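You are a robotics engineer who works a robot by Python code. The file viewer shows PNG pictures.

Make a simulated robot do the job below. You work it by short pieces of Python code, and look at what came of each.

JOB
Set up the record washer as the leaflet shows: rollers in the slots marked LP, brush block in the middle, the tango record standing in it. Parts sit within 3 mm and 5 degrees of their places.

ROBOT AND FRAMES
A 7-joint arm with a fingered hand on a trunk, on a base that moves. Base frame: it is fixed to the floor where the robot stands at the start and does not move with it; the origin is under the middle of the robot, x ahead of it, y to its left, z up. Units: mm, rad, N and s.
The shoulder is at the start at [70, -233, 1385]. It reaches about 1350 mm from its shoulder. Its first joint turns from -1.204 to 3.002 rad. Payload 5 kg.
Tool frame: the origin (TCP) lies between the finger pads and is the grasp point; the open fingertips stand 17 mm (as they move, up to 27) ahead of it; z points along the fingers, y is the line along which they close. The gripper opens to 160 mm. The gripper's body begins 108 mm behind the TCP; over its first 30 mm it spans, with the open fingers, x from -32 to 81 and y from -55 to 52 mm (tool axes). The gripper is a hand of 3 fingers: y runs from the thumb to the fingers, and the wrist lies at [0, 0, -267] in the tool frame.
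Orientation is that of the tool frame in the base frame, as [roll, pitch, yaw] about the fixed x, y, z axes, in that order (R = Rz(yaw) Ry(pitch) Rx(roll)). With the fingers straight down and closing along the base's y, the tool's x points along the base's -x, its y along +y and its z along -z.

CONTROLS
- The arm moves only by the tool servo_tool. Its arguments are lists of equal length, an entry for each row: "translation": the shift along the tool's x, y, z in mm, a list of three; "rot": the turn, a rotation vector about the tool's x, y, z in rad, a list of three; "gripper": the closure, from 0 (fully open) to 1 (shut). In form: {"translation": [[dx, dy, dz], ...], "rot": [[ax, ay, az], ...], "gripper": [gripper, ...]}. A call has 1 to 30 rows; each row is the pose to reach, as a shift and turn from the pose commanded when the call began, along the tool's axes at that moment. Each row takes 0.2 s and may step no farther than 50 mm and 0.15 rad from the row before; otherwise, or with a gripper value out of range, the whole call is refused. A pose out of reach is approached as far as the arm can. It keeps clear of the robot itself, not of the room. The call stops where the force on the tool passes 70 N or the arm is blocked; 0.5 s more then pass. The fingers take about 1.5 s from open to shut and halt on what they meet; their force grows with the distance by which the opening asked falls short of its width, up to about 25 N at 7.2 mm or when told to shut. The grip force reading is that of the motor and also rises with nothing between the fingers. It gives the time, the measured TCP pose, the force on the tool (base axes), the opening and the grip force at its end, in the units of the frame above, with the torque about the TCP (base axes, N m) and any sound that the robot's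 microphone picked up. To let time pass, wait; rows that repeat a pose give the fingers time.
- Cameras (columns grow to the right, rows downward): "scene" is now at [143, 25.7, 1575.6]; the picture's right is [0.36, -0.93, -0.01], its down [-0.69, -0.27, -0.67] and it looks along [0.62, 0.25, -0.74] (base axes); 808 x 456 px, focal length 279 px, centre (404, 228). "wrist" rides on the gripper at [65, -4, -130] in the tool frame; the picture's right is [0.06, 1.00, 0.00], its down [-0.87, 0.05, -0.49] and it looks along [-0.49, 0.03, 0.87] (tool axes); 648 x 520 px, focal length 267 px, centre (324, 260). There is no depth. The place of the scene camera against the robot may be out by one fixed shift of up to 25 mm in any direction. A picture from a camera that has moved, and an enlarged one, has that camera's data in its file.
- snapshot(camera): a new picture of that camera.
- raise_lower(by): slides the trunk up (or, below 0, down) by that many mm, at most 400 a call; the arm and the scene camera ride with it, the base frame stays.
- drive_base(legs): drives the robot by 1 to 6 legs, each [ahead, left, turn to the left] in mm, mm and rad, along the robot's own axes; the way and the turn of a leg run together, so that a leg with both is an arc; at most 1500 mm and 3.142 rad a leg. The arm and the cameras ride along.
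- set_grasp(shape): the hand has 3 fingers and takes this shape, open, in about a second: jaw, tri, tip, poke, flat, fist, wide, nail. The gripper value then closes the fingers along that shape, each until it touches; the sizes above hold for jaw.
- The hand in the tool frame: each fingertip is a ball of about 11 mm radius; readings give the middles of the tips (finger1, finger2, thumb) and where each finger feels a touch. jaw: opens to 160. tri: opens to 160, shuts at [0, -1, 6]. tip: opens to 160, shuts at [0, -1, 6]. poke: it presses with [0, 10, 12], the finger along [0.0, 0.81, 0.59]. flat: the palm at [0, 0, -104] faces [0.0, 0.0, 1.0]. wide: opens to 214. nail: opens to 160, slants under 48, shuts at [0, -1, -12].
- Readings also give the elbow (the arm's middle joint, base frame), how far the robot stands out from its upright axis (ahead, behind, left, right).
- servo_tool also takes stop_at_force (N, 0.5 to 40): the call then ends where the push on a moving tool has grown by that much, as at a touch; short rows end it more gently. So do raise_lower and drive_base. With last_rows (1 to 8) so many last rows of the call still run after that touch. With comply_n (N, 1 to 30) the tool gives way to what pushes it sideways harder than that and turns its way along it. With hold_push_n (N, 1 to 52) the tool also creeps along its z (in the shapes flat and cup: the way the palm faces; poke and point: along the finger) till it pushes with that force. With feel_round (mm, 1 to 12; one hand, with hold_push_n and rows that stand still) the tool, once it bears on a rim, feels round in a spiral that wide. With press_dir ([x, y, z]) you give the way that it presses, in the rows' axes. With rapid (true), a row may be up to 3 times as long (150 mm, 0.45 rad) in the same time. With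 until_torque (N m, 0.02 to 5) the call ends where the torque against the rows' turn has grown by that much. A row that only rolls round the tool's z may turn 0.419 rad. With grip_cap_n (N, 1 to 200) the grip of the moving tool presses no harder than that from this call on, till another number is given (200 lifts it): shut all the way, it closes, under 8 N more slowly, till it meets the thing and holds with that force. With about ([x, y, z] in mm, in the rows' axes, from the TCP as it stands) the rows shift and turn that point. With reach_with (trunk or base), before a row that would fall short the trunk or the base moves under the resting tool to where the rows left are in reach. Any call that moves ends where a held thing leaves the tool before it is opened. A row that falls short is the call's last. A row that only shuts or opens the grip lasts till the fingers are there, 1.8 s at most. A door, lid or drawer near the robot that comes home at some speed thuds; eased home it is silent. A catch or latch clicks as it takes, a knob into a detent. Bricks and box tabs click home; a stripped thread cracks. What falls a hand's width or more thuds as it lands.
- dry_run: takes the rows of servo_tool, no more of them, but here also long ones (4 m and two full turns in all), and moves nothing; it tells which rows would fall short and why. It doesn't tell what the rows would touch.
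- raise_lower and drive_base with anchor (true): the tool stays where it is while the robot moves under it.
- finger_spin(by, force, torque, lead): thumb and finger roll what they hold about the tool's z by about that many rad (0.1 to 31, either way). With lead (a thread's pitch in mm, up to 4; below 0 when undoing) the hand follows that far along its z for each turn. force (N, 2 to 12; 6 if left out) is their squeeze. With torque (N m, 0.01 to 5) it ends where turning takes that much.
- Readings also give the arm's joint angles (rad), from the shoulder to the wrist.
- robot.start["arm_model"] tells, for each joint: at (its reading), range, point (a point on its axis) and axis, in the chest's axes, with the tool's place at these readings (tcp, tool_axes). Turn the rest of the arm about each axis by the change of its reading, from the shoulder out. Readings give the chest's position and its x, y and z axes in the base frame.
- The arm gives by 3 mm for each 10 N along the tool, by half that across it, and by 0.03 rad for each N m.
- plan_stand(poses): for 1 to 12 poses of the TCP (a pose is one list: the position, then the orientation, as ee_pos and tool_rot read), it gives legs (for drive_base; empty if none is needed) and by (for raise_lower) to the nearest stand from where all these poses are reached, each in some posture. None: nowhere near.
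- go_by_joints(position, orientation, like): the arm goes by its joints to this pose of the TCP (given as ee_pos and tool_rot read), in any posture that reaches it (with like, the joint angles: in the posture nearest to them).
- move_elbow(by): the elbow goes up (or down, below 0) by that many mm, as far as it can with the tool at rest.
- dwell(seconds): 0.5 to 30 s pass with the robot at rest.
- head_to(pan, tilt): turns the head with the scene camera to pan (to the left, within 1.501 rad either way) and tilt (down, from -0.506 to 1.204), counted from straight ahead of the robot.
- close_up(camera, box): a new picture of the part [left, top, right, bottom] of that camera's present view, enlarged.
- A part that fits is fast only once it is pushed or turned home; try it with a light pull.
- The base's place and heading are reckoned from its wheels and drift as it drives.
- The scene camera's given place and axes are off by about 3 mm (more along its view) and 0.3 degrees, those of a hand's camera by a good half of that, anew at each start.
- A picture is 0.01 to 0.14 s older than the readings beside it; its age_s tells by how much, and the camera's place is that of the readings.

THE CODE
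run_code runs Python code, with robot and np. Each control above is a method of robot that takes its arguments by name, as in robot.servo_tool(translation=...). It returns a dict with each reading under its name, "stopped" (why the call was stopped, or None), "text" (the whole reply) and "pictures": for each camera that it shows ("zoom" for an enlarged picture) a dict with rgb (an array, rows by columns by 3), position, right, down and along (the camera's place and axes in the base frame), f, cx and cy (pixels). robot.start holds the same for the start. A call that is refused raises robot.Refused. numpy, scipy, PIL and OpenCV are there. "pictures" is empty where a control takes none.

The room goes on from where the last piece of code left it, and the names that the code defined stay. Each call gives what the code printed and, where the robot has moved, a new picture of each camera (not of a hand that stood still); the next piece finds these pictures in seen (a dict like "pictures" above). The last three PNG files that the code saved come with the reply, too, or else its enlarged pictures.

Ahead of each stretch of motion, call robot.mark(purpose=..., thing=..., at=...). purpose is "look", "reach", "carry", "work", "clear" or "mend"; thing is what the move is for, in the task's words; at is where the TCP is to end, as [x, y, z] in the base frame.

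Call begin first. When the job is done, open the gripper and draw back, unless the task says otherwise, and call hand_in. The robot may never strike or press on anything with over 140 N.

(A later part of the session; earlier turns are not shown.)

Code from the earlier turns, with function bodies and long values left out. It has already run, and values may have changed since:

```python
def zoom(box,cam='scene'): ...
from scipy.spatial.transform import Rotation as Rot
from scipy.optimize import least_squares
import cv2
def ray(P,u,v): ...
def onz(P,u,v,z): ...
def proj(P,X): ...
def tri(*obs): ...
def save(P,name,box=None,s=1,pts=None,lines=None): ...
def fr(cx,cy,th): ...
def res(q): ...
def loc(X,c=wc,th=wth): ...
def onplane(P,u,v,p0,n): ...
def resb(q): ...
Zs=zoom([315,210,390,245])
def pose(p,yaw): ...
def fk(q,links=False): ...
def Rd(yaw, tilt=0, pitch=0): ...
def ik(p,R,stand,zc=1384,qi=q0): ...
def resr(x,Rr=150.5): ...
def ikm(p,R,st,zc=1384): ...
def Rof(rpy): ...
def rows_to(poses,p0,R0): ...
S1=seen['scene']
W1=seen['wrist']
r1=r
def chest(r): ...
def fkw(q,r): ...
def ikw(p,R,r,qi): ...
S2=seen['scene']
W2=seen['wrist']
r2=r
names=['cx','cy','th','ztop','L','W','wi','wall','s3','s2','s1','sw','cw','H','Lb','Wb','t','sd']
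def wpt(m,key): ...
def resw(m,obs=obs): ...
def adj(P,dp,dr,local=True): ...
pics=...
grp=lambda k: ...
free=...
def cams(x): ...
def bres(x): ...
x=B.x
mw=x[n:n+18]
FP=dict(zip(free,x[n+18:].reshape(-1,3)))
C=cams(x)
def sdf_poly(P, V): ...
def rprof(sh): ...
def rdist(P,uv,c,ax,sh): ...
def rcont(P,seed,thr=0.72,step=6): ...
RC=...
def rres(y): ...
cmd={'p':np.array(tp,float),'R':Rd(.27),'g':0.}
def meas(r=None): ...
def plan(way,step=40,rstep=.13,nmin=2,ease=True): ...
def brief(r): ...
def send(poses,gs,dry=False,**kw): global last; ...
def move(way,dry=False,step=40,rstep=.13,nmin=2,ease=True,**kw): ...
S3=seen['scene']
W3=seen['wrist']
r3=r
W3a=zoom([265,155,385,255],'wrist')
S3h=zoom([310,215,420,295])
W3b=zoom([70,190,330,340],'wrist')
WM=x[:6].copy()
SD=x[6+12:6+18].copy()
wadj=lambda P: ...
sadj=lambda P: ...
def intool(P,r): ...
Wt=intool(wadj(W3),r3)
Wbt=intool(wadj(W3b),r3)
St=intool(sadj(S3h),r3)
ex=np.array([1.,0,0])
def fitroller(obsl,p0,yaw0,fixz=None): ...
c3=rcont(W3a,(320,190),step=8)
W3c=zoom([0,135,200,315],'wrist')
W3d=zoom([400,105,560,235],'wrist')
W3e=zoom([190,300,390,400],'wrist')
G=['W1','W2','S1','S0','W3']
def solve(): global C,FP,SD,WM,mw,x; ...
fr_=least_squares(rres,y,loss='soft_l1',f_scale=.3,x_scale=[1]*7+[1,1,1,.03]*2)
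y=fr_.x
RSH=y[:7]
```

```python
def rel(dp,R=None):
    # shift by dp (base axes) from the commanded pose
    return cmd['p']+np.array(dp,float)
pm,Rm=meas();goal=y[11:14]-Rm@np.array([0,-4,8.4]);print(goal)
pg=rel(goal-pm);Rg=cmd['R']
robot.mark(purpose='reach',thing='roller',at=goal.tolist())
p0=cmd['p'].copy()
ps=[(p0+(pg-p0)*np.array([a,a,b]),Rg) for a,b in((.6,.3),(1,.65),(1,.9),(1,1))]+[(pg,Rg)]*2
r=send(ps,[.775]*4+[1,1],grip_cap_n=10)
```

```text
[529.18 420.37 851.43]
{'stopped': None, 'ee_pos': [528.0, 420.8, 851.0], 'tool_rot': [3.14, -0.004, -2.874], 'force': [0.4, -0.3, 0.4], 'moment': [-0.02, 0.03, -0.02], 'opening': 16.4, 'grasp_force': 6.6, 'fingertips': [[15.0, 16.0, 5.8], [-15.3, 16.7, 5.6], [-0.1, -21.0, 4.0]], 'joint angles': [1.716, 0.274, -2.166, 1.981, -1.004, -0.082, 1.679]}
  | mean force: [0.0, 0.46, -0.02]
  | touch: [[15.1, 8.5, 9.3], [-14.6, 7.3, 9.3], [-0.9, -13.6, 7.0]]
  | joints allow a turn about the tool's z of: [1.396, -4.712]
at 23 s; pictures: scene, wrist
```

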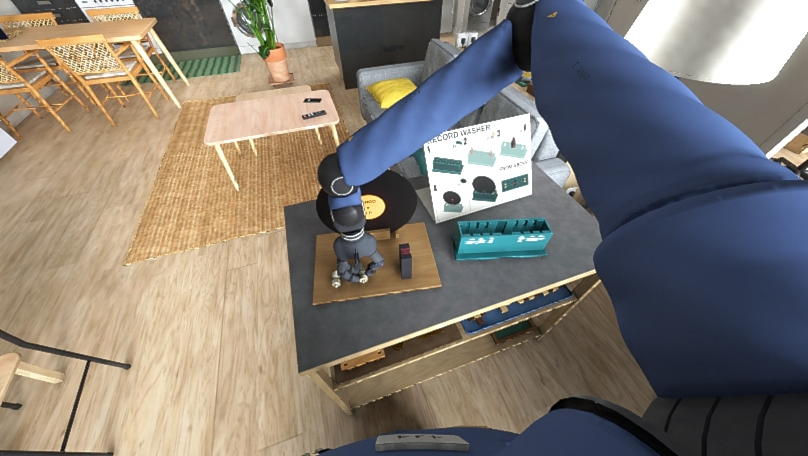

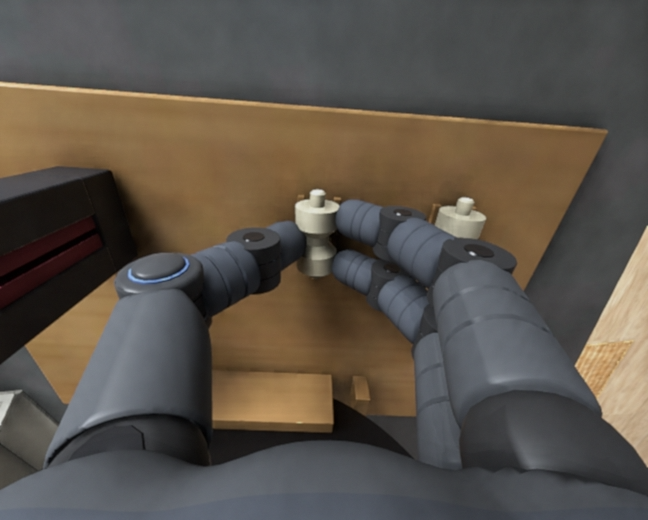

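```python
r4=r;W4=seen['wrist'];W4a=zoom([260,180,380,290],'wrist');S4h=zoom([315,235,405,295])
def rcont2(P,seed,step=6,thr=.72):
    im=cv2.GaussianBlur(P['rgb'].astype(np.float32),(0,0),.8);br=im[...,2]/(im[...,0]+1)
    m=((br>thr)&(br<1.03)).astype(np.uint8);m=cv2.morphologyEx(m,cv2.MORPH_OPEN,np.ones((5,5),np.uint8))
    nn,lab=cv2.connectedComponents(m);m=(lab==lab[seed[1],seed[0]]).astype(np.uint8)
    return max(cv2.findContours(m,cv2.RETR_EXTERNAL,cv2.CHAIN_APPROX_NONE)[0],key=len)[:,0,:].astype(float)[::step]
def rwire(P,c,ax,sh=None):
    rp,Lp,R,Lb,s1,rw,s0=RSH;e1=np.cross(ax,[0,0,1.]);e1/=np.linalg.norm(e1);e2=np.cross(ax,e1);t=np.linspace(0,2*np.pi,40)
    return [proj(P,c+s*ax+rr*(np.outer(np.cos(t),e1)+np.outer(np.sin(t),e2))) for s,rr in[(-Lp,rp-.7),(-Lb,R),(-s1,R),(s1,R),(Lb,R),(Lp,rp-.7)]]
c4=rcont2(W4a,(300,180))
P=intool(wadj(W4a),r4)
f4=fitroller([(P,c4)],(0,-4,9),0.,1);print(f4)
p=f4[0];save(W4a,'a.png',s=1.5,pts=c4,lines=rwire(P,p[:3],np.array([np.cos(p[3]),np.sin(p[3]),0])))
```

```text
(array([-2.85, -3.28,  9.91, -0.03,  0.  ]), np.float64(1.0793304320639456))
at 23 s; pictures: a.png
```

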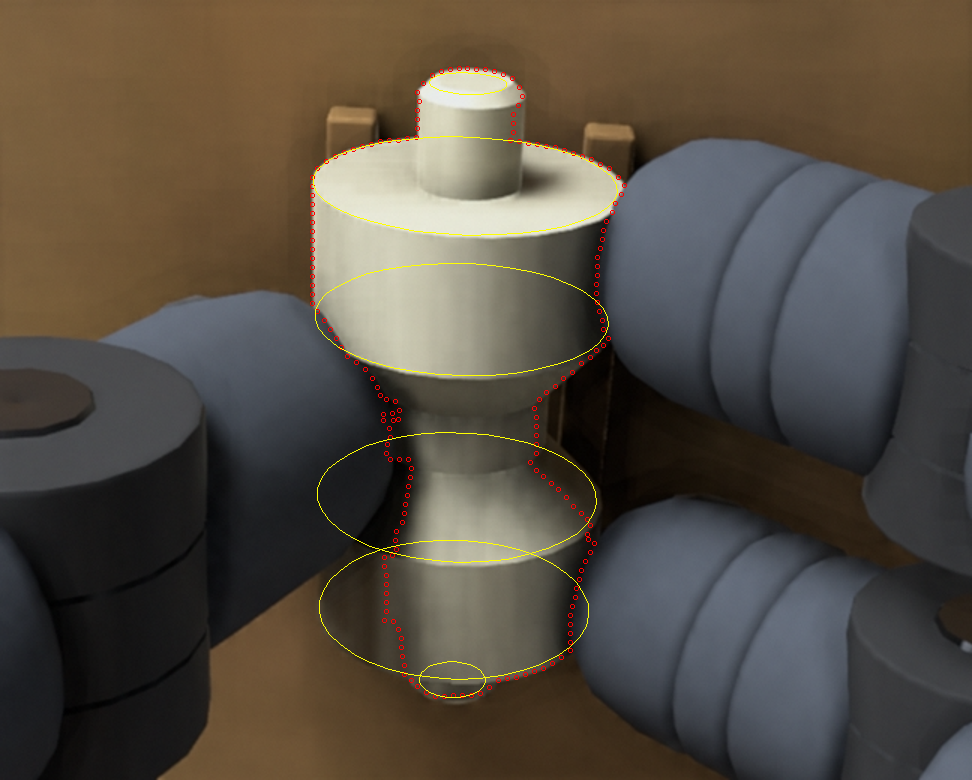

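```python
ct=np.array([-1.9,-3.3,8.2])
def slotp(sgn,h): return fr(*mw[:3])((0,sgn*mw[8],mw[3]+h))
Rp=Rd(mw[2],-.61);ph=slotp(1,30)-Rp@ct;print(ph)
way=[(cmd['p']+[0,0,50],cmd['R']),((550,385,985),Rd(.25,-.1)),((610,260,1015),Rd(.21,-.35)),(ph+[-8,12,40],Rp),(ph,Rp)]
move(way,dry=True)
robot.mark(purpose='carry',thing='roller',at=(slotp(1,-5)-Rp@ct).tolist())
r=move(way,step=35)
```

```text
[683.77 100.59 954.04]
15 rows: every row is in reach
fingertips at the last pose, as now bent (base frame): [[666.0, 114.0, 958.0], [696.0, 119.0, 958.0], [686.0, 86.0, 939.0]]
{'stopped': None, 'ee_pos': [683.9, 100.5, 954.1], 'tool_rot': [2.53, -0.001, -2.981], 'force': [0.5, -0.1, 0.0], 'moment': [0.02, 0.02, 0.0], 'opening': 15.5, 'grasp_force': 7.3, 'fingertips': [[15.0, 16.0, 5.8], [-15.3, 16.7, 5.6], [-0.1, -21.0, 4.0]], 'joint angles': [1.787, 1.25, -2.124, 1.958, -0.763, 0.337, 0.887]}
  | touch: [[15.3, 6.9, 8.6], [-15.6, 8.1, 9.2], [0.3, -14.0, 7.8]]
  | joints allow a turn about the tool's z of: [2.094, -3.84]
at 27 s; pictures: scene, wrist
```

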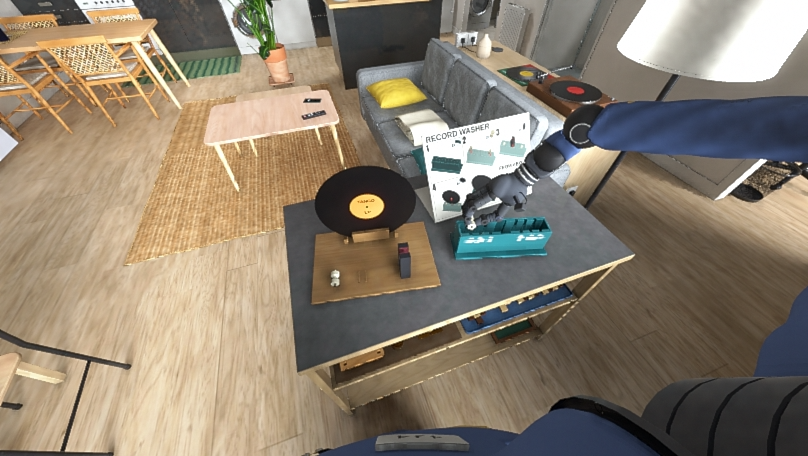

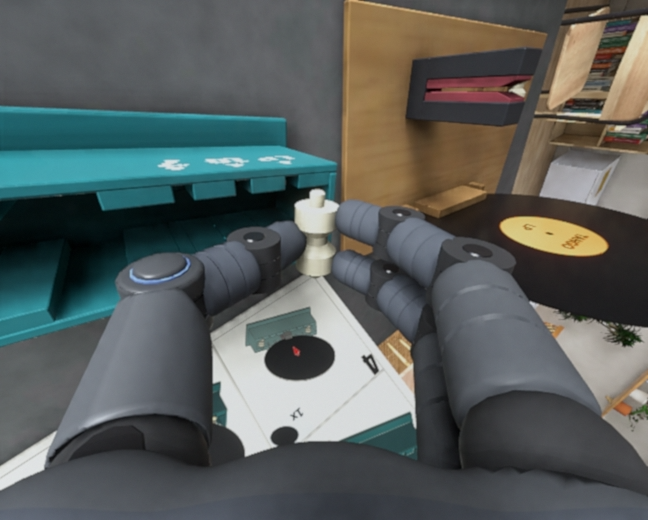

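```python
r5=r;W5=seen['wrist'];S5=seen['scene']
W5a=zoom([225,140,385,285],'wrist');W5b=zoom([0,130,250,345],'wrist');S5a=zoom([440,195,530,262])
def wwire(P,m=None):
    m=mw if m is None else m;L=[]
    L.append(proj(P,[wpt(m,k) for k in[('N',1),('N',-1),('F',-1),('F',1),('N',1)]]))
    g=dict(zip(names,m));a=fr(*m[:3])((1,0,0))-fr(*m[:3])((0,0,0))
    for s,sg in(('n',-1),('f',1)):
        for k in range(0,16,2):
            A=wpt(m,(s,k));Bq=wpt(m,(s,k+1));L.append(proj(P,[A+sg*8*a,A,Bq,Bq+sg*8*a]))
    return L
def rollw(r,ct,yaw=0.):
    p,R=meas(r);return p+R@ct,R@np.array([np.cos(yaw),np.sin(yaw),0])
def ww(P,m=None): return [l for l in wwire(P,m) if np.abs(l).max()<4000]
P=wadj(W5a);save(W5a,'a.png',s=1.5,lines=ww(P)+rwire(P,*rollw(r5,ct,-.03)))
P=wadj(W5b);save(W5b,'b.png',s=1.5,lines=ww(P))
P=sadj(S5a);save(S5a,'c.png',s=1.3,lines=ww(P)+rwire(P,*rollw(r5,ct,-.03)))
```

```text
at 27 s; pictures: a.png, b.png, c.png
```

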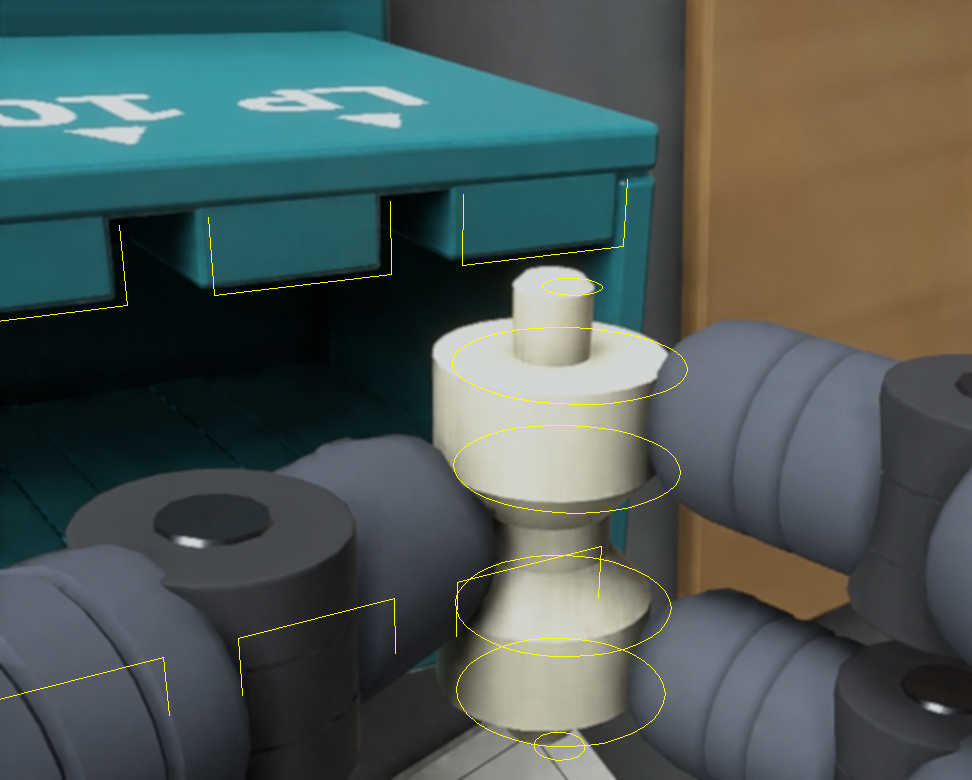

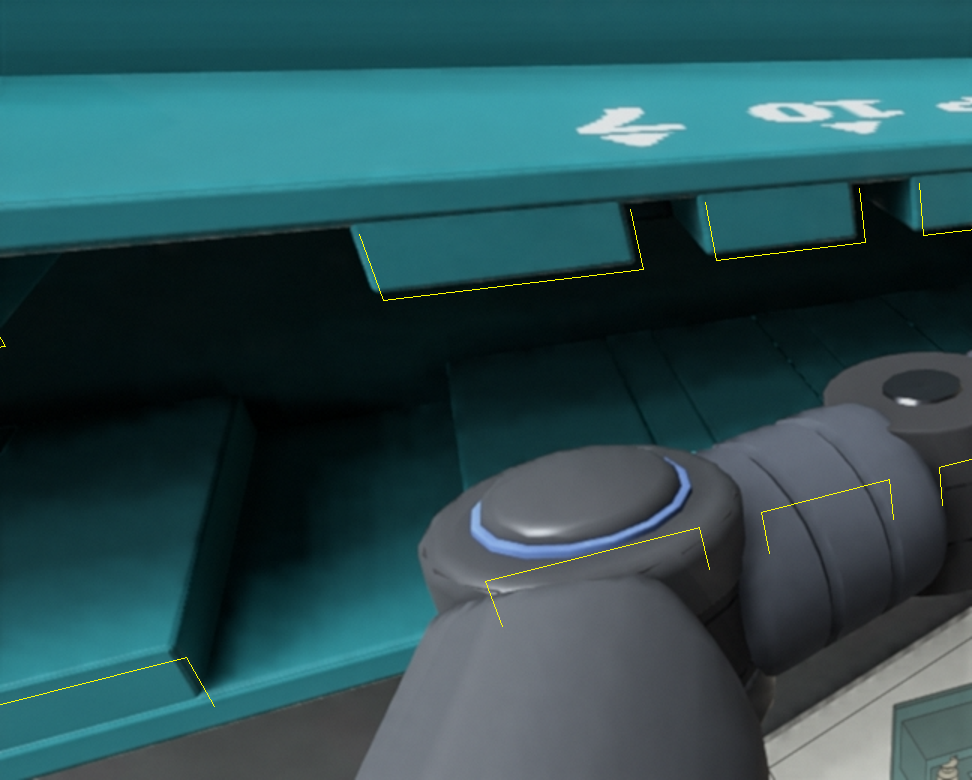

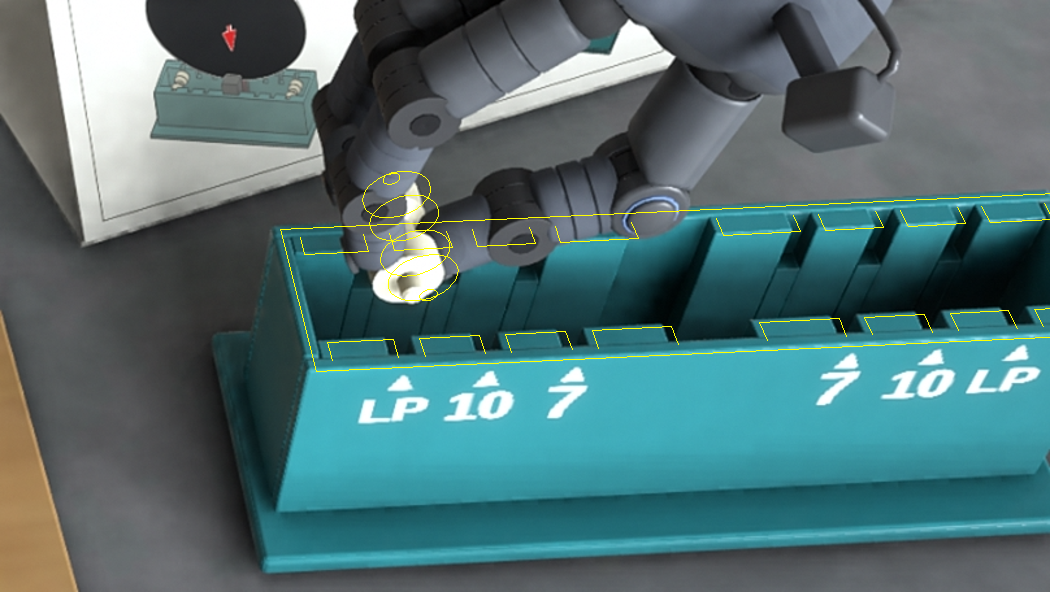

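```python
for nm,P,rr_ in[('W1',W1,r1),('W2',W2,r2),('W3',W3,r3),('W4',W4,r4),('W4a',W4a,r4),('W5',W5,r5),('W5a',W5a,r5)]:
    Q=intool(P,rr_);print(nm,Q['position'],Q['along']*1000,Q['right']*1000)
for nm,P in[('S1',S1),('S2',S2),('S3',S3),('S5',S5),('S5a',S5a)]: print(nm,P['position'],P['along']*1000,P['right']*1000)
print(r5['text'])
save(W5a,'a.png',s=1.5);save(S5a,'c.png',box=(200,80,500,300),s=3)
```

```text
W1 [  64.46   -5.27 -131.37] [-489.52   30.52  871.43] [ 62.53 998.07   0.24]
W2 [  66.08   -4.42 -130.94] [-491.96   32.25  869.99] [ 62.95 998.07  -1.36]
W3 [  64.18   -5.29 -131.99] [-491.4    30.05  870.4 ] [ 61.9  998.09   0.5 ]
W4 [  63.17   -3.25 -131.75] [-491.36   32.31  870.39] [ 62.35 998.01  -1.86]
W4a [  63.17   -3.25 -131.75] [-491.36   32.31  870.39] [ 62.35 998.01  -1.86]
W5 [  63.7    -4.71 -130.25] [-490.22   28.51  871.2 ] [ 61.71 998.08   1.99]
W5a [  63.7    -4.71 -130.25] [-490.22   28.51  871.2 ] [ 61.71 998.08   1.99]
S1 [  97.6  254.8 1574. ] [ 653.5   74.1 -753.3] [ 104.9 -994.5   -6.8]
S2 [  98.6  260.3 1574.7] [ 653.2   70.5 -753.9] [ 104.  -994.6   -2.9]
S3 [  99.2  262.5 1575.4] [ 652.9   69.5 -754.3] [ 104.1 -994.6   -1.5]
S5 [  98.5  257.1 1572.9] [ 653.2   72.1 -753.7] [ 104.  -994.6   -4.9]
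S5a [  98.5  257.1 1572.9] [ 653.2   72.1 -753.7] [ 104.  -994.6   -4.9]
time_s: 27.3
ee_pos: [683.9, 100.5, 954.1]
tool_rot: [2.53, -0.001, -2.981]
force: [0.5, -0.1, 0.0]
moment: [0.02, 0.02, 0.0]
opening: 15.5
grasp_force: 7.3
shape: jaw
fingertips: [[15.0, 16.0, 5.8], [-15.3, 16.7, 5.6], [-0.1, -21.0, 4.0]]
touch: [[15.3, 6.9, 8.6], [-15.6, 8.1, 9.2], [0.3, -14.0, 7.8]]
joint angles: [1.787, 1.25, -2.124, 1.958, -0.763, 0.337, 0.887]
elbow: [440.3, -398.9, 1407.8]
joints allow a turn about the tool's z of: [2.094, -3.84]
trunk travel left (down, up): [-775.0, 165.0]
robot x, y, heading: [-53.0, 238.8, 0.31]
stands out: [700.0, 280.0, 280.0, 857.0]
chest position: [-45.3, 233.0, 1383.1]
chest axes: [[0.9538, 0.3006, -0.0033], [-0.3005, 0.9538, 0.0057], [0.0049, -0.0044, 1.0]]
head pan, tilt: [-0.201, 0.85]
at 27 s; pictures: a.png, c.png
```

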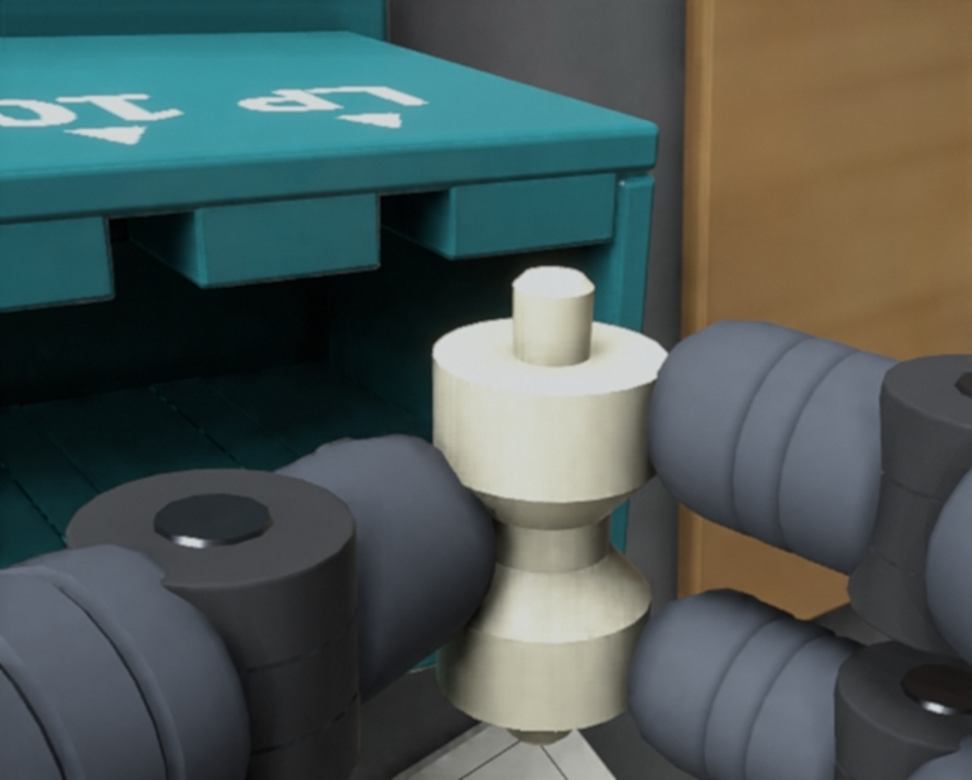

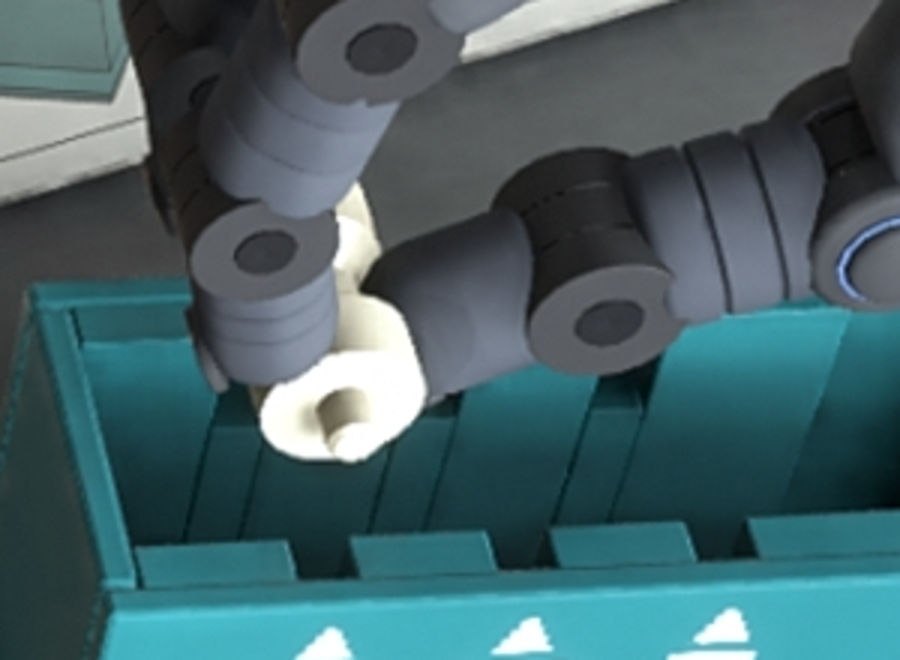

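```python
def un(d,s,x0=0,y0=0):
    f=lambda U:(U[0]/s-.5+x0,U[1]/s-.5+y0)
    return {k:f(v) for k,v in d.items()} if isinstance(d,dict) else [f(v) for v in d]
oW5a=un({('n',15):(611,241),('n',14):(453,259),('n',13):(381,267),('n',12):(203,287),('n',11):(114,299),('N',1):(660,122),('B',1):(350,31)},1.5)
oW5b=un({('n',10):(710,253),('n',9):(636,262),('n',8):(374,293),('f',7):(174,652)},1.5)
oS5=un({('n',15):(136,548),('n',14):(289,541),('n',13):(351,537),('n',12):(487,531),('n',11):(551,527),('n',10):(686,521),('n',9):(748,518),('f',15):(82,343),('F',1):(31,284),('N',1):(109,612)},3,200,80)
oS5.update(un({('n',8):(671,326),('n',7):(754,322),('f',7):(712,235),('f',6):(794,231),('f',5):(818,230),('f',4):(877,227),('B',1):(276,512)},1.3))
def ringd(P,uv,c,ax,s,rad):
    e1=np.cross(ax,[0,0,1.]);e1/=np.linalg.norm(e1);e2=np.cross(ax,e1);t=np.linspace(0,2*np.pi,181)
    Q=proj(P,c+s*ax+rad*(np.outer(np.cos(t),e1)+np.outer(np.sin(t),e2)));uv=np.array(uv,float)
    return sdf_poly(uv,Q[:-1:3])
rW5=[(-1,'Lb',un([(433,352),(470,326),(500,320),(610,324),(655,340),(470,383),(550,395),(620,388)],1.5)),(-1,'s1',un([(470,486),(545,500),(610,494),(650,476)],1.5)),
     (1,'s1',un([(470,631),(540,641),(600,635),(640,618),(651,597)],1.5)),(1,'Lb',un([(437,680),(470,716),(535,731),(600,722),(627,705)],1.5))]
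rS5=[(-1,'Lb',un([(260,418),(275,447),(320,461),(390,443),(424,402),(410,360),(370,350)],3,200,80)),(-1,'s1',un([(365,293),(398,310)],3,200,80))]
def relfit(wv,sv,c0,th0,wpin=None,spin=None):
    # wv: list of (picture, washer points); rings given with first picture; returns roller pose in washer-registered world
    def cam(z):
        return [adj(wadj(P),z[:3],z[3:6]) for P,_,_ in wv],[adj(sadj(P),z[6:9],z[9:12]) for P,_,_ in sv]
    def f(z):
        cw,cs=cam(z);c=z[12:15];ax=np.array([np.cos(z[15])*np.cos(z[16]),np.sin(z[15])*np.cos(z[16]),np.sin(z[16])]);Rr=z[17];R=[]
        for Q,(P,o,rings) in zip(cw+cs,wv+sv):
            R+=[(proj(Q,wpt(mw,k))-uv) for k,uv in o.items()]
            R+=[ringd(Q,uv,c,ax,sg*{'Lb':RSH[3],'s1':RSH[4]}[nm],Rr) for sg,nm,uv in rings]
        if wpin is not None: R.append((proj(cw[0],c+wpin[0]*ax*RSH[1])-wpin[1])/1.5)
        if spin is not None: R.append((proj(cs[0],c+spin[0]*ax*RSH[1])-spin[1])/1.)
        R+=[z[:3]/2,z[3:6]/.003,z[6:9]/4,z[9:12]/.003,[(Rr-11.9)/.2]]
        return np.concatenate(R)
    s=least_squares(f,np.r_[np.zeros(12),c0,th0,0,11.9],loss='soft_l1',x_scale='jac');z=s.x
    print('wrist corr',z[:3],z[3:6]*1e3,'scene corr',z[6:9],z[9:12]*1e3,'R',z[17],'res',np.abs(s.fun).mean())
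    cov=np.linalg.inv(s.jac.T@s.jac);print('sd',np.sqrt(np.diag(cov))[12:17])
    return z,cam(z)
def wl(X): 
    d=np.array(X)-[mw[0],mw[1],mw[3]];return Rot.from_euler('z',-mw[2]).apply(d)
z,(cw,cs)=relfit([(W5a,oW5a,rW5),(W5b,oW5b,[])],[(S5a,oS5,rS5)],slotp(1,30),mw[2],(-1,np.array(un([(553,280)],1.5)[0])),(-1,np.array(un([(352,443)],3,200,80)[0])))
print('roller in washer frame',wl(z[12:15]),'yaw err',z[15]-mw[2],'pitch',z[16])
z_,_=relfit([(W5a,oW5a,rW5),(W5b,oW5b,[])],[],slotp(1,30),mw[2],(-1,np.array(un([(553,280)],1.5)[0])))
print('wrist only',wl(z_[12:15]),z_[15]-mw[2],z_[16])
for uv in un([(453,187),(381,195),(197,209)],1.5): print('wall inner',wl(onz(cw[0],*uv,mw[3])))
for uv in un([(620,180),(653,176)],1.5): print('end wall',wl(onz(cw[0],*uv,mw[3])))
ax=np.array([np.cos(z[15])*np.cos(z[16]),np.sin(z[15])*np.cos(z[16]),np.sin(z[16])])
save(W5a,'a.png',s=1.5,lines=ww(cw[0])+rwire(cw[0],z[12:15],ax));save(S5a,'c.png',box=(200,80,500,300),s=3,lines=ww(cs[0])+rwire(cs[0],z[12:15],ax))
```

```text
wrist corr [ 0.04  0.68 -0.35] [-1.67  7.35  0.55] scene corr [3.63 2.2  1.9 ] [ 1.27 -0.37 -2.35] R 12.04202049223457 res 0.7191881207042825
sd [0.18 0.21 0.29 0.01 0.01]
roller in washer frame [  1.1  109.09  26.89] yaw err 0.0167078440577538 pitch 0.012256400917677927
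wrist corr [-0.16  0.48 -0.44] [-2.65  8.67 -0.19] scene corr [-0.  0.  0.] [-0.  0. -0.] R 11.939378370539625 res 0.7064135433987149
sd [0.25 0.41 0.53 0.01 0.01]
wrist only [  0.8  108.75  27.33] 0.01990466811808897 0.01303732186203089
wall inner [-28.57 112.81   0.  ]
wall inner [-28.38 103.7    0.  ]
wall inner [-28.59  82.7    0.  ]
end wall [-27.67 136.32   0.  ]
end wall [-27.8  141.38   0.  ]
at 27 s; pictures: a.png, c.png
```

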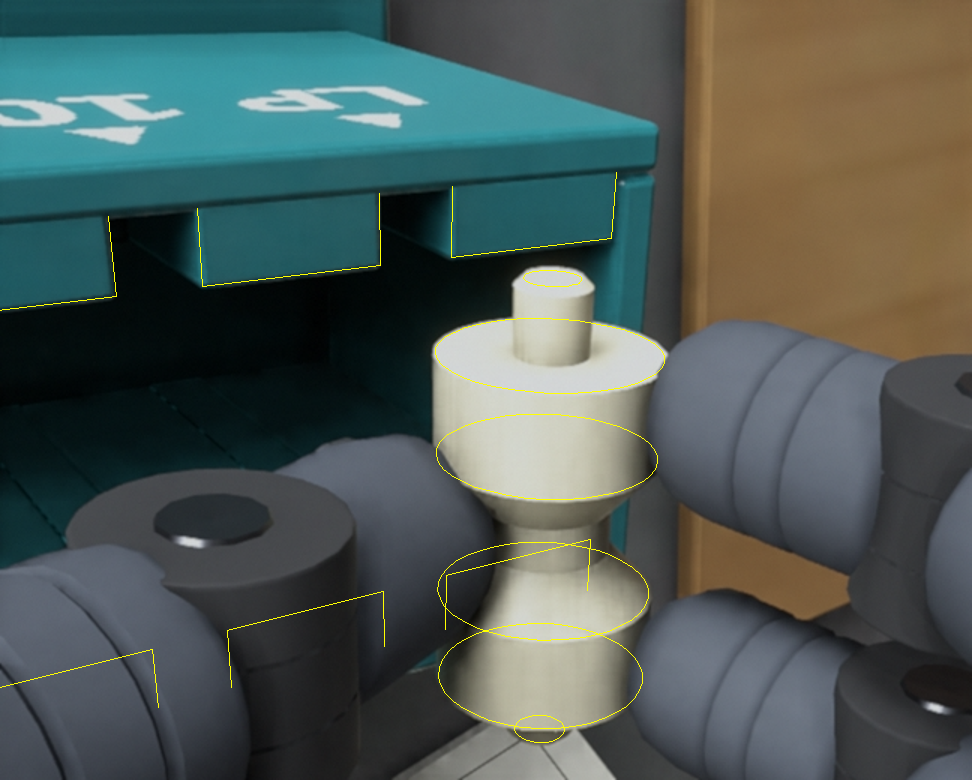

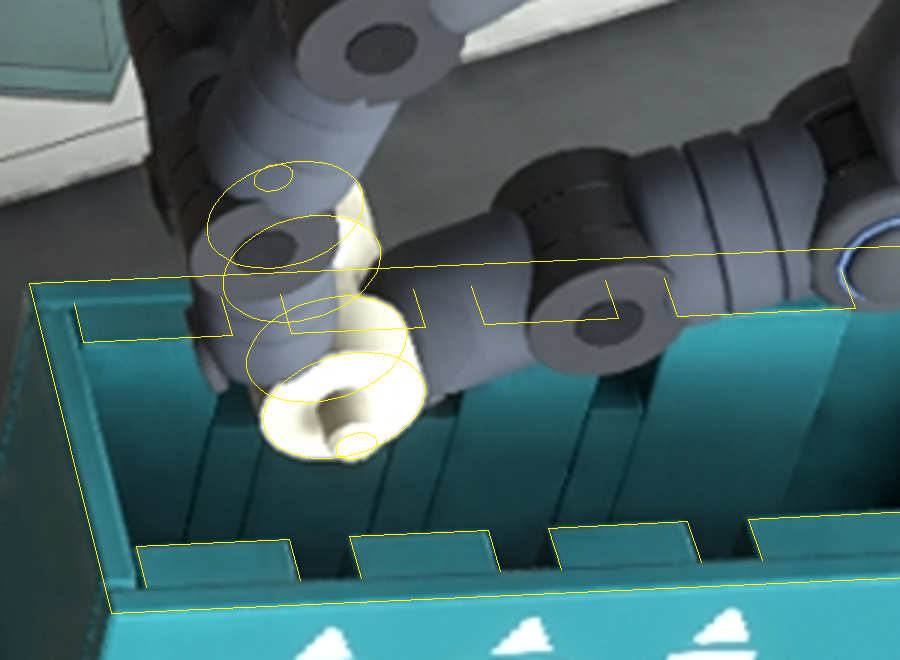

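```python
Rw=Rot.from_euler('z',mw[2]).as_matrix()
p0=cmd['p'].copy();Rn=Rot.from_euler('z',-.012).as_matrix()@cmd['R'];d=Rw@np.array([-1.0,-.85,0])
ps=[(p0+d+[0,0,-h],Rn) for h in (5,10,15,19,22,25,28,31,33.5)]
r=send(ps,[1]*len(ps),stop_at_force=3)
r6=r
W6a=zoom([225,140,385,285],'wrist');S6a=zoom([440,195,530,262])
```

```text
{'stopped': "stopped in row 9: the force on the tool changed by as much as was asked; the commanded pose now lies on the row's line, as far along as the tool got", 'ee_pos': [683.4, 99.4, 921.4], 'tool_rot': [2.529, -0.001, -2.99], 'force': [0.7, -0.5, 1.3], 'moment': [-0.02, -0.02, 0.02], 'opening': 15.0, 'grasp_force': 5.4, 'fingertips': [[15.0, 16.0, 5.8], [-15.3, 16.7, 5.6], [-0.4, -21.0, 5.4]], 'joint angles': [1.749, 1.236, -2.154, 1.939, -0.707, 0.318, 0.873]}
  | touch: [[14.5, 7.1, 8.6], [-16.9, 8.7, 11.5], [0.0, -13.6, 6.3]]
  | joints allow a turn about the tool's z of: [2.094, -3.84]
  | stopped in row 9: the force on the tool changed by as much as was asked; the commanded pose now lies on the row's line, as far along as the tool got
at 30 s; pictures: scene, wrist, 059_zoom.png, 060_zoom.png
```

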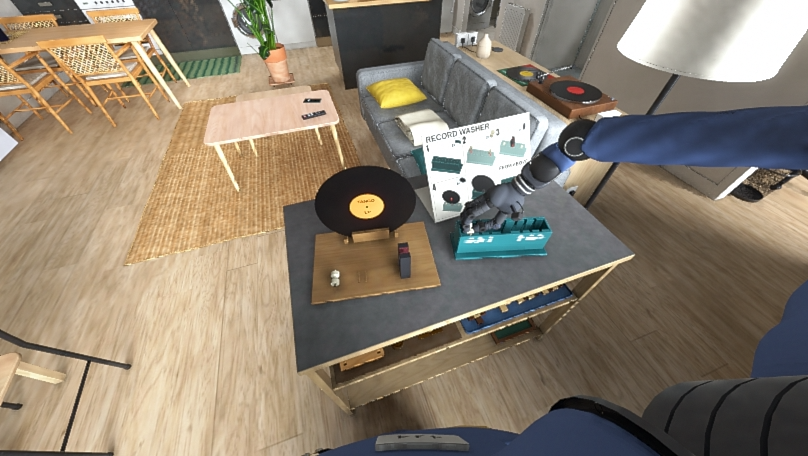

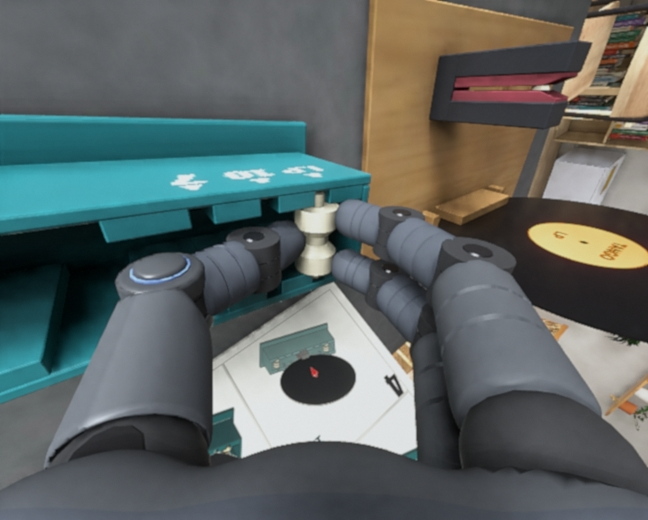

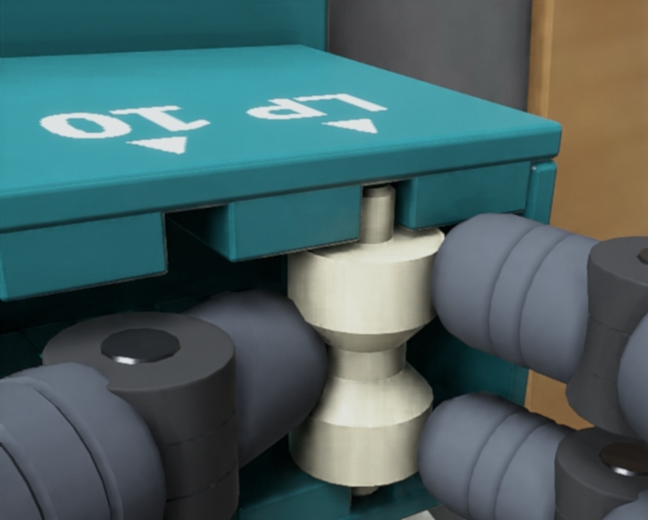

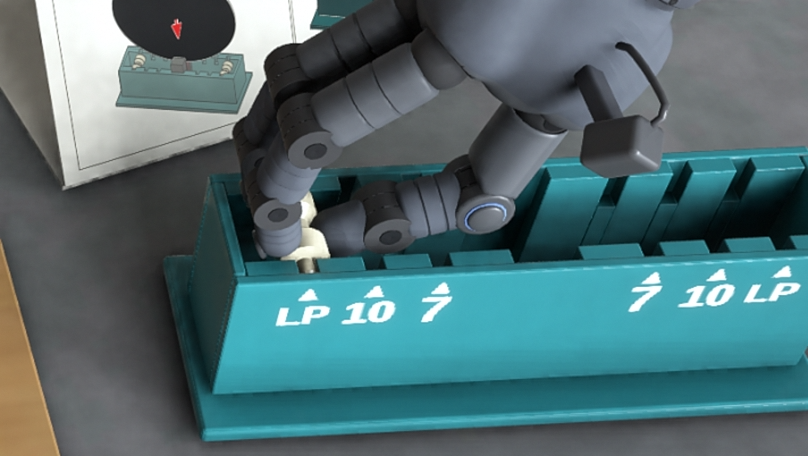

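```python
cmd['R']=Rn
p0=cmd['p'].copy()
robot.mark(purpose='clear',thing='roller',at=(p0+[0,-8,50]).tolist())
r=send([(p0,Rn)]*2+[(p0+[0,-1,8],Rn),(p0+[0,-4,26],Rn),(p0+[0,-8,50],Rn)],[.86,.79,.79,.79,.79])
S7a=zoom([440,195,530,262]);W7=r['pictures']['wrist'];r7=r
W7a=zoom([170,130,370,300],'wrist')
```

```text
{'stopped': None, 'ee_pos': [683.6, 91.9, 970.2], 'tool_rot': [2.529, -0.004, -2.989], 'force': [0.5, -0.1, 0.4], 'moment': [0.0, -0.01, -0.03], 'opening': 32.4, 'grasp_force': 0.0, 'fingertips': [[15.0, 27.4, 7.4], [-16.2, 27.1, 7.2], [0.1, -29.4, 5.2]], 'joint angles': [1.808, 1.278, -2.107, 1.97, -0.799, 0.349, 0.89]}
  | joints allow a turn about the tool's z of: [2.094, -3.84]
Traceback (most recent call last):
  File "code34", line 6, in <module>
    S7a=zoom([440,195,530,262]);W7=r['pictures']['wrist'];r7=r
                                   ~~~~~~~~~~~~~^^^^^^^^^
KeyError: 'wrist'
at 33 s; pictures: scene, wrist, 063_zoom.png
```

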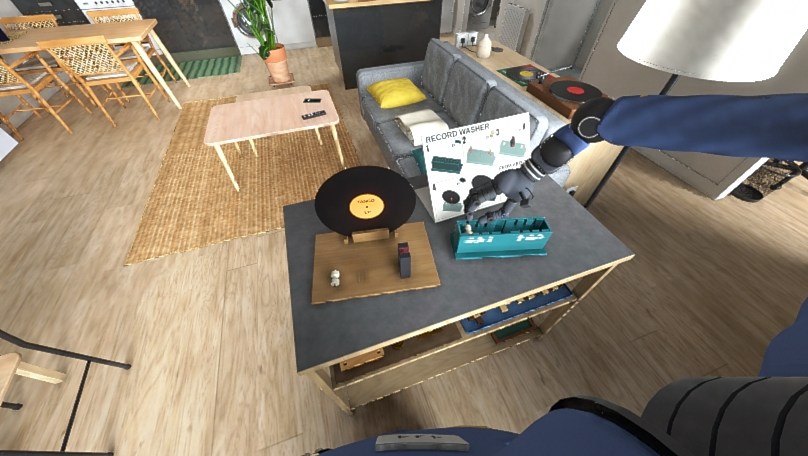

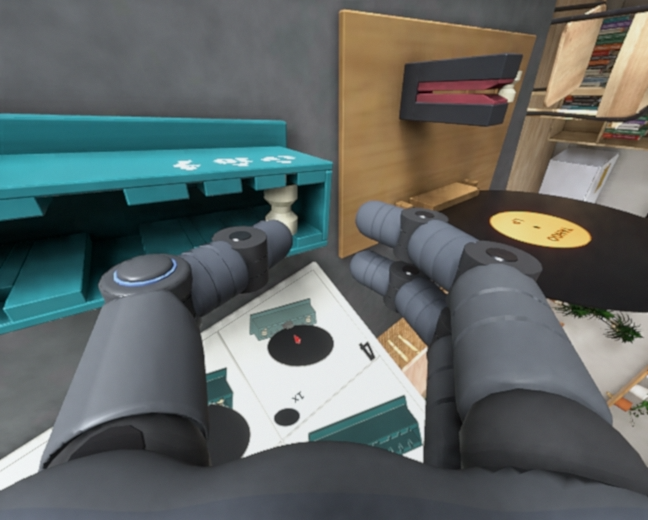

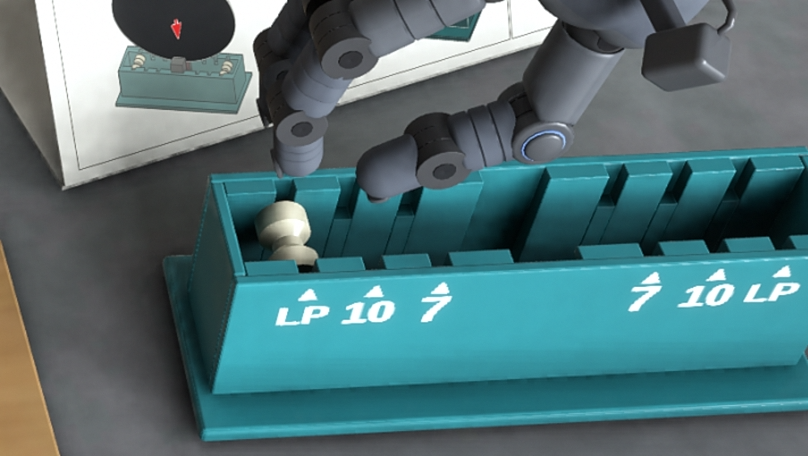

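```python
r7=r;W7a=zoom([200,130,350,260],'wrist')
a_w=Rw[:,0];seat=lambda sg:slotp(sg,-mw[17]+3.7)
P=adj(sadj(S7a),z[6:9],z[9:12]);save(S7a,'c.png',box=(180,140,420,320),s=3.5,lines=ww(P)+rwire(P,seat(1),a_w))
P=adj(wadj(W7a),z[:3],z[3:6]);save(W7a,'a.png',s=1.3,lines=ww(P)+rwire(P,seat(1),a_w))
R1=Rd(.267+np.pi);g1=y[7:10]-R1@np.array([0,-4,9.]);print(g1)
way=[((640,150,1020),Rd(.7,-.35),.78),((560,290,1030),Rd(1.8,-.1),.775),((515,440,990),Rd(2.9),.775),(g1+[0,0,50],R1,.775)]
move(way,dry=True,rstep=.145)
Rq=Rd(mw[2]+np.pi,-.61)
T,Q=rows_to([w[:2] for w in way]+[(g1,R1),(g1+[0,0,100],R1),((600,250,1020),Rd(3.35,-.3)),(slotp(-1,60),Rq),(slotp(-1,0),Rq)],cmd['p'],cmd['R'])
print(robot.dry_run(translation=T,rot=Q,gripper=[.78]*len(T))['text'])
print(ikw(slotp(-1,0),Rq,r7,[1.9,.5,-2.1,2,-1.1,.1,-1.8]))
```

```text
[510.3  489.7  852.07]
26 rows: would fall short: row 25, 26 (row 25: joint 5, 7 at its end (1 is at the shoulder); short by 6.0 mm and 1.763 rad; another posture of the arm reaches the last pose; with reach_with the robot looks for a place from which the rows are in reach)
fingertips at the last pose, as now bent (base frame): [[531.0, 468.0, 896.0], [502.0, 460.0, 896.0], [502.0, 518.0, 898.0]]
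would fall short: row 4, 5, 6, 7, 8, 9 (row 4: joint 5, 7 at its end (1 is at the shoulder); short by 30.0 mm and 1.763 rad; another posture of the arm reaches the last pose; with reach_with the robot looks for a place from which the rows are in reach)
fingertips at the last pose, as now bent (base frame): [[739.0, -134.0, 926.0], [710.0, -139.0, 926.0], [717.0, -90.0, 895.0]]
(array([ 1.94,  0.76, -2.56,  1.9 , -1.37, -0.2 , -1.93]), np.float64(0.01423054502631198))
at 33 s; pictures: scene, wrist, c.png, a.png
```

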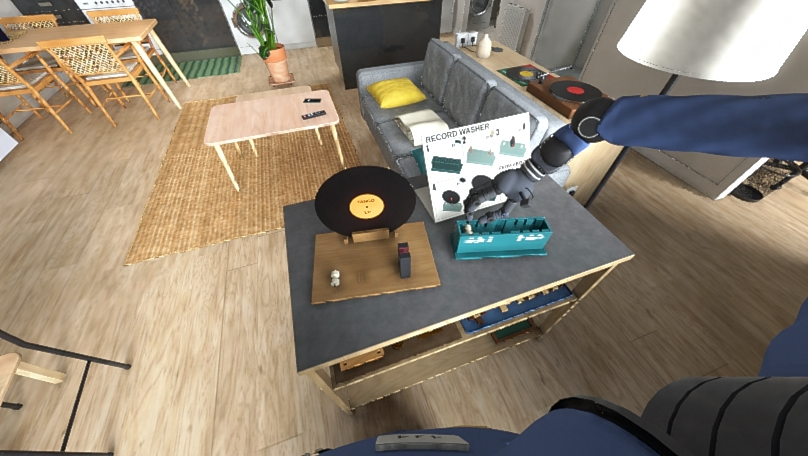

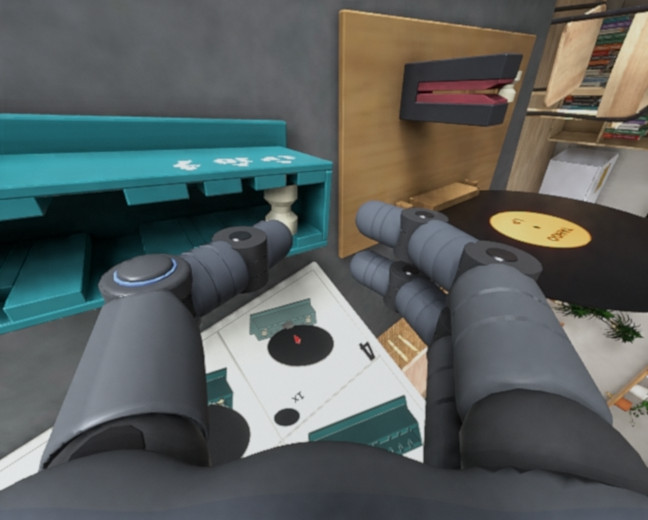

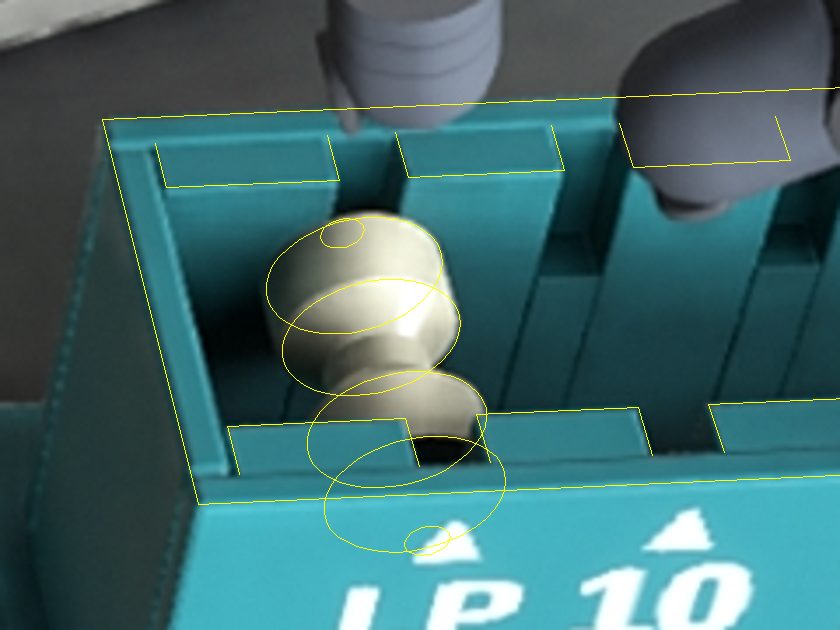

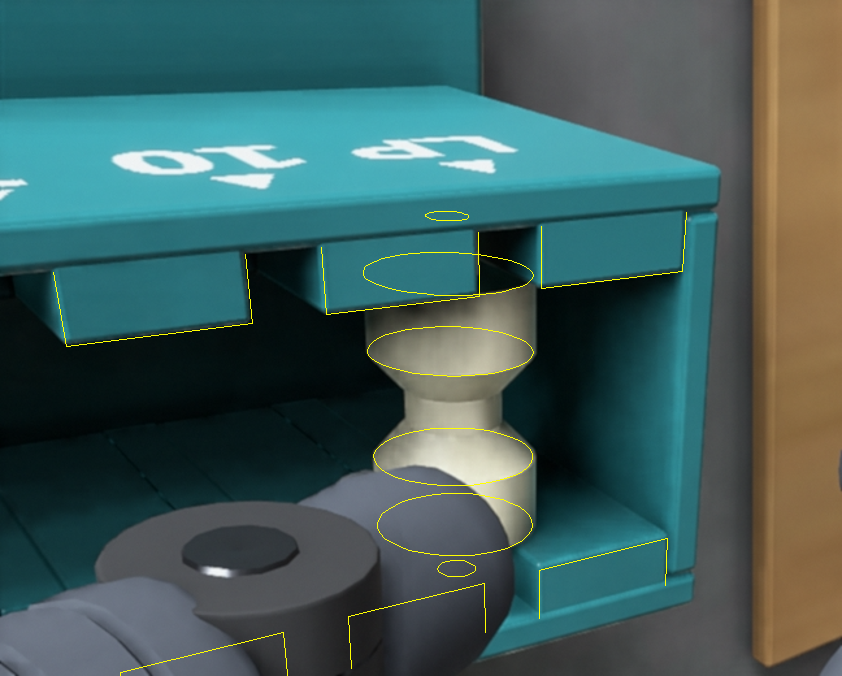

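```python
def rows_to(poses,p0,R0):
    T=[(R0.T@(np.array(p)-p0)).tolist() for p,R in poses];Q=[];pv=np.zeros(3)
    for p,R in poses:
        v=Rot.from_matrix(R0.T@R).as_rotvec();n=np.linalg.norm(v)
        if n>1e-6:
            v2=v*(1-2*np.pi/n)
            if np.linalg.norm(v2-pv)<np.linalg.norm(v-pv): v=v2
        Q.append(v.tolist());pv=v
    return T,Q
move(way,dry=True,rstep=.14)
for tl in(-.61,-.52):
    Rq=Rd(mw[2]+np.pi,tl)
    T,Q=rows_to([w[:2] for w in way]+[(g1,R1),(g1+[0,0,100],R1),((600,250,1020),Rd(3.35,-.3)),(slotp(-1,60),Rq),(slotp(-1,0),Rq)],cmd['p'],cmd['R'])
    print(robot.dry_run(translation=T,rot=Q,gripper=[.78]*len(T))['text'])
```

```text
26 rows: every row is in reach
fingertips at the last pose, as now bent (base frame): [[531.0, 468.0, 896.0], [502.0, 460.0, 896.0], [502.0, 518.0, 898.0]]
every row is in reach
fingertips at the last pose, as now bent (base frame): [[739.0, -134.0, 926.0], [710.0, -139.0, 926.0], [717.0, -90.0, 895.0]]
every row is in reach
fingertips at the last pose, as now bent (base frame): [[740.0, -134.0, 923.0], [710.0, -139.0, 923.0], [717.0, -88.0, 897.0]]
at 33 s; pictures: scene, wrist
```

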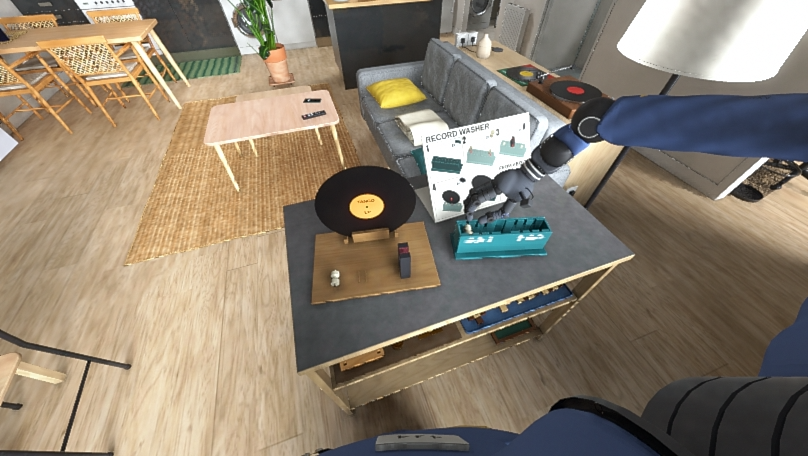

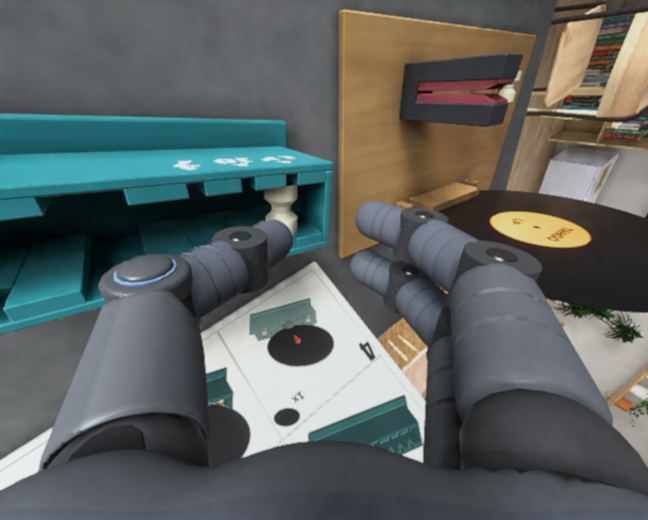

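```python
robot.mark(purpose='reach',thing='second roller',at=g1.tolist())
r=move(way,rstep=.14);r8=r
W8a=zoom([265,155,385,265],'wrist');S8a=zoom([300,235,390,300])
```

```text
{'stopped': None, 'ee_pos': [510.7, 490.0, 903.6], 'tool_rot': [-3.141, 0.0, 0.268], 'force': [-0.5, 1.0, 0.9], 'moment': [-0.01, 0.04, 0.01], 'opening': 34.0, 'grasp_force': 0.1, 'fingertips': [[14.6, 27.8, 6.7], [-14.8, 28.6, 7.8], [-0.1, -29.2, 4.7]], 'joint angles': [1.852, 0.122, -2.197, 1.958, -0.927, 0.047, -1.34]}
  | joints allow a turn about the tool's z of: [4.363, -1.745]
at 39 s; pictures: scene, wrist, 074_zoom.png, 075_zoom.png
```

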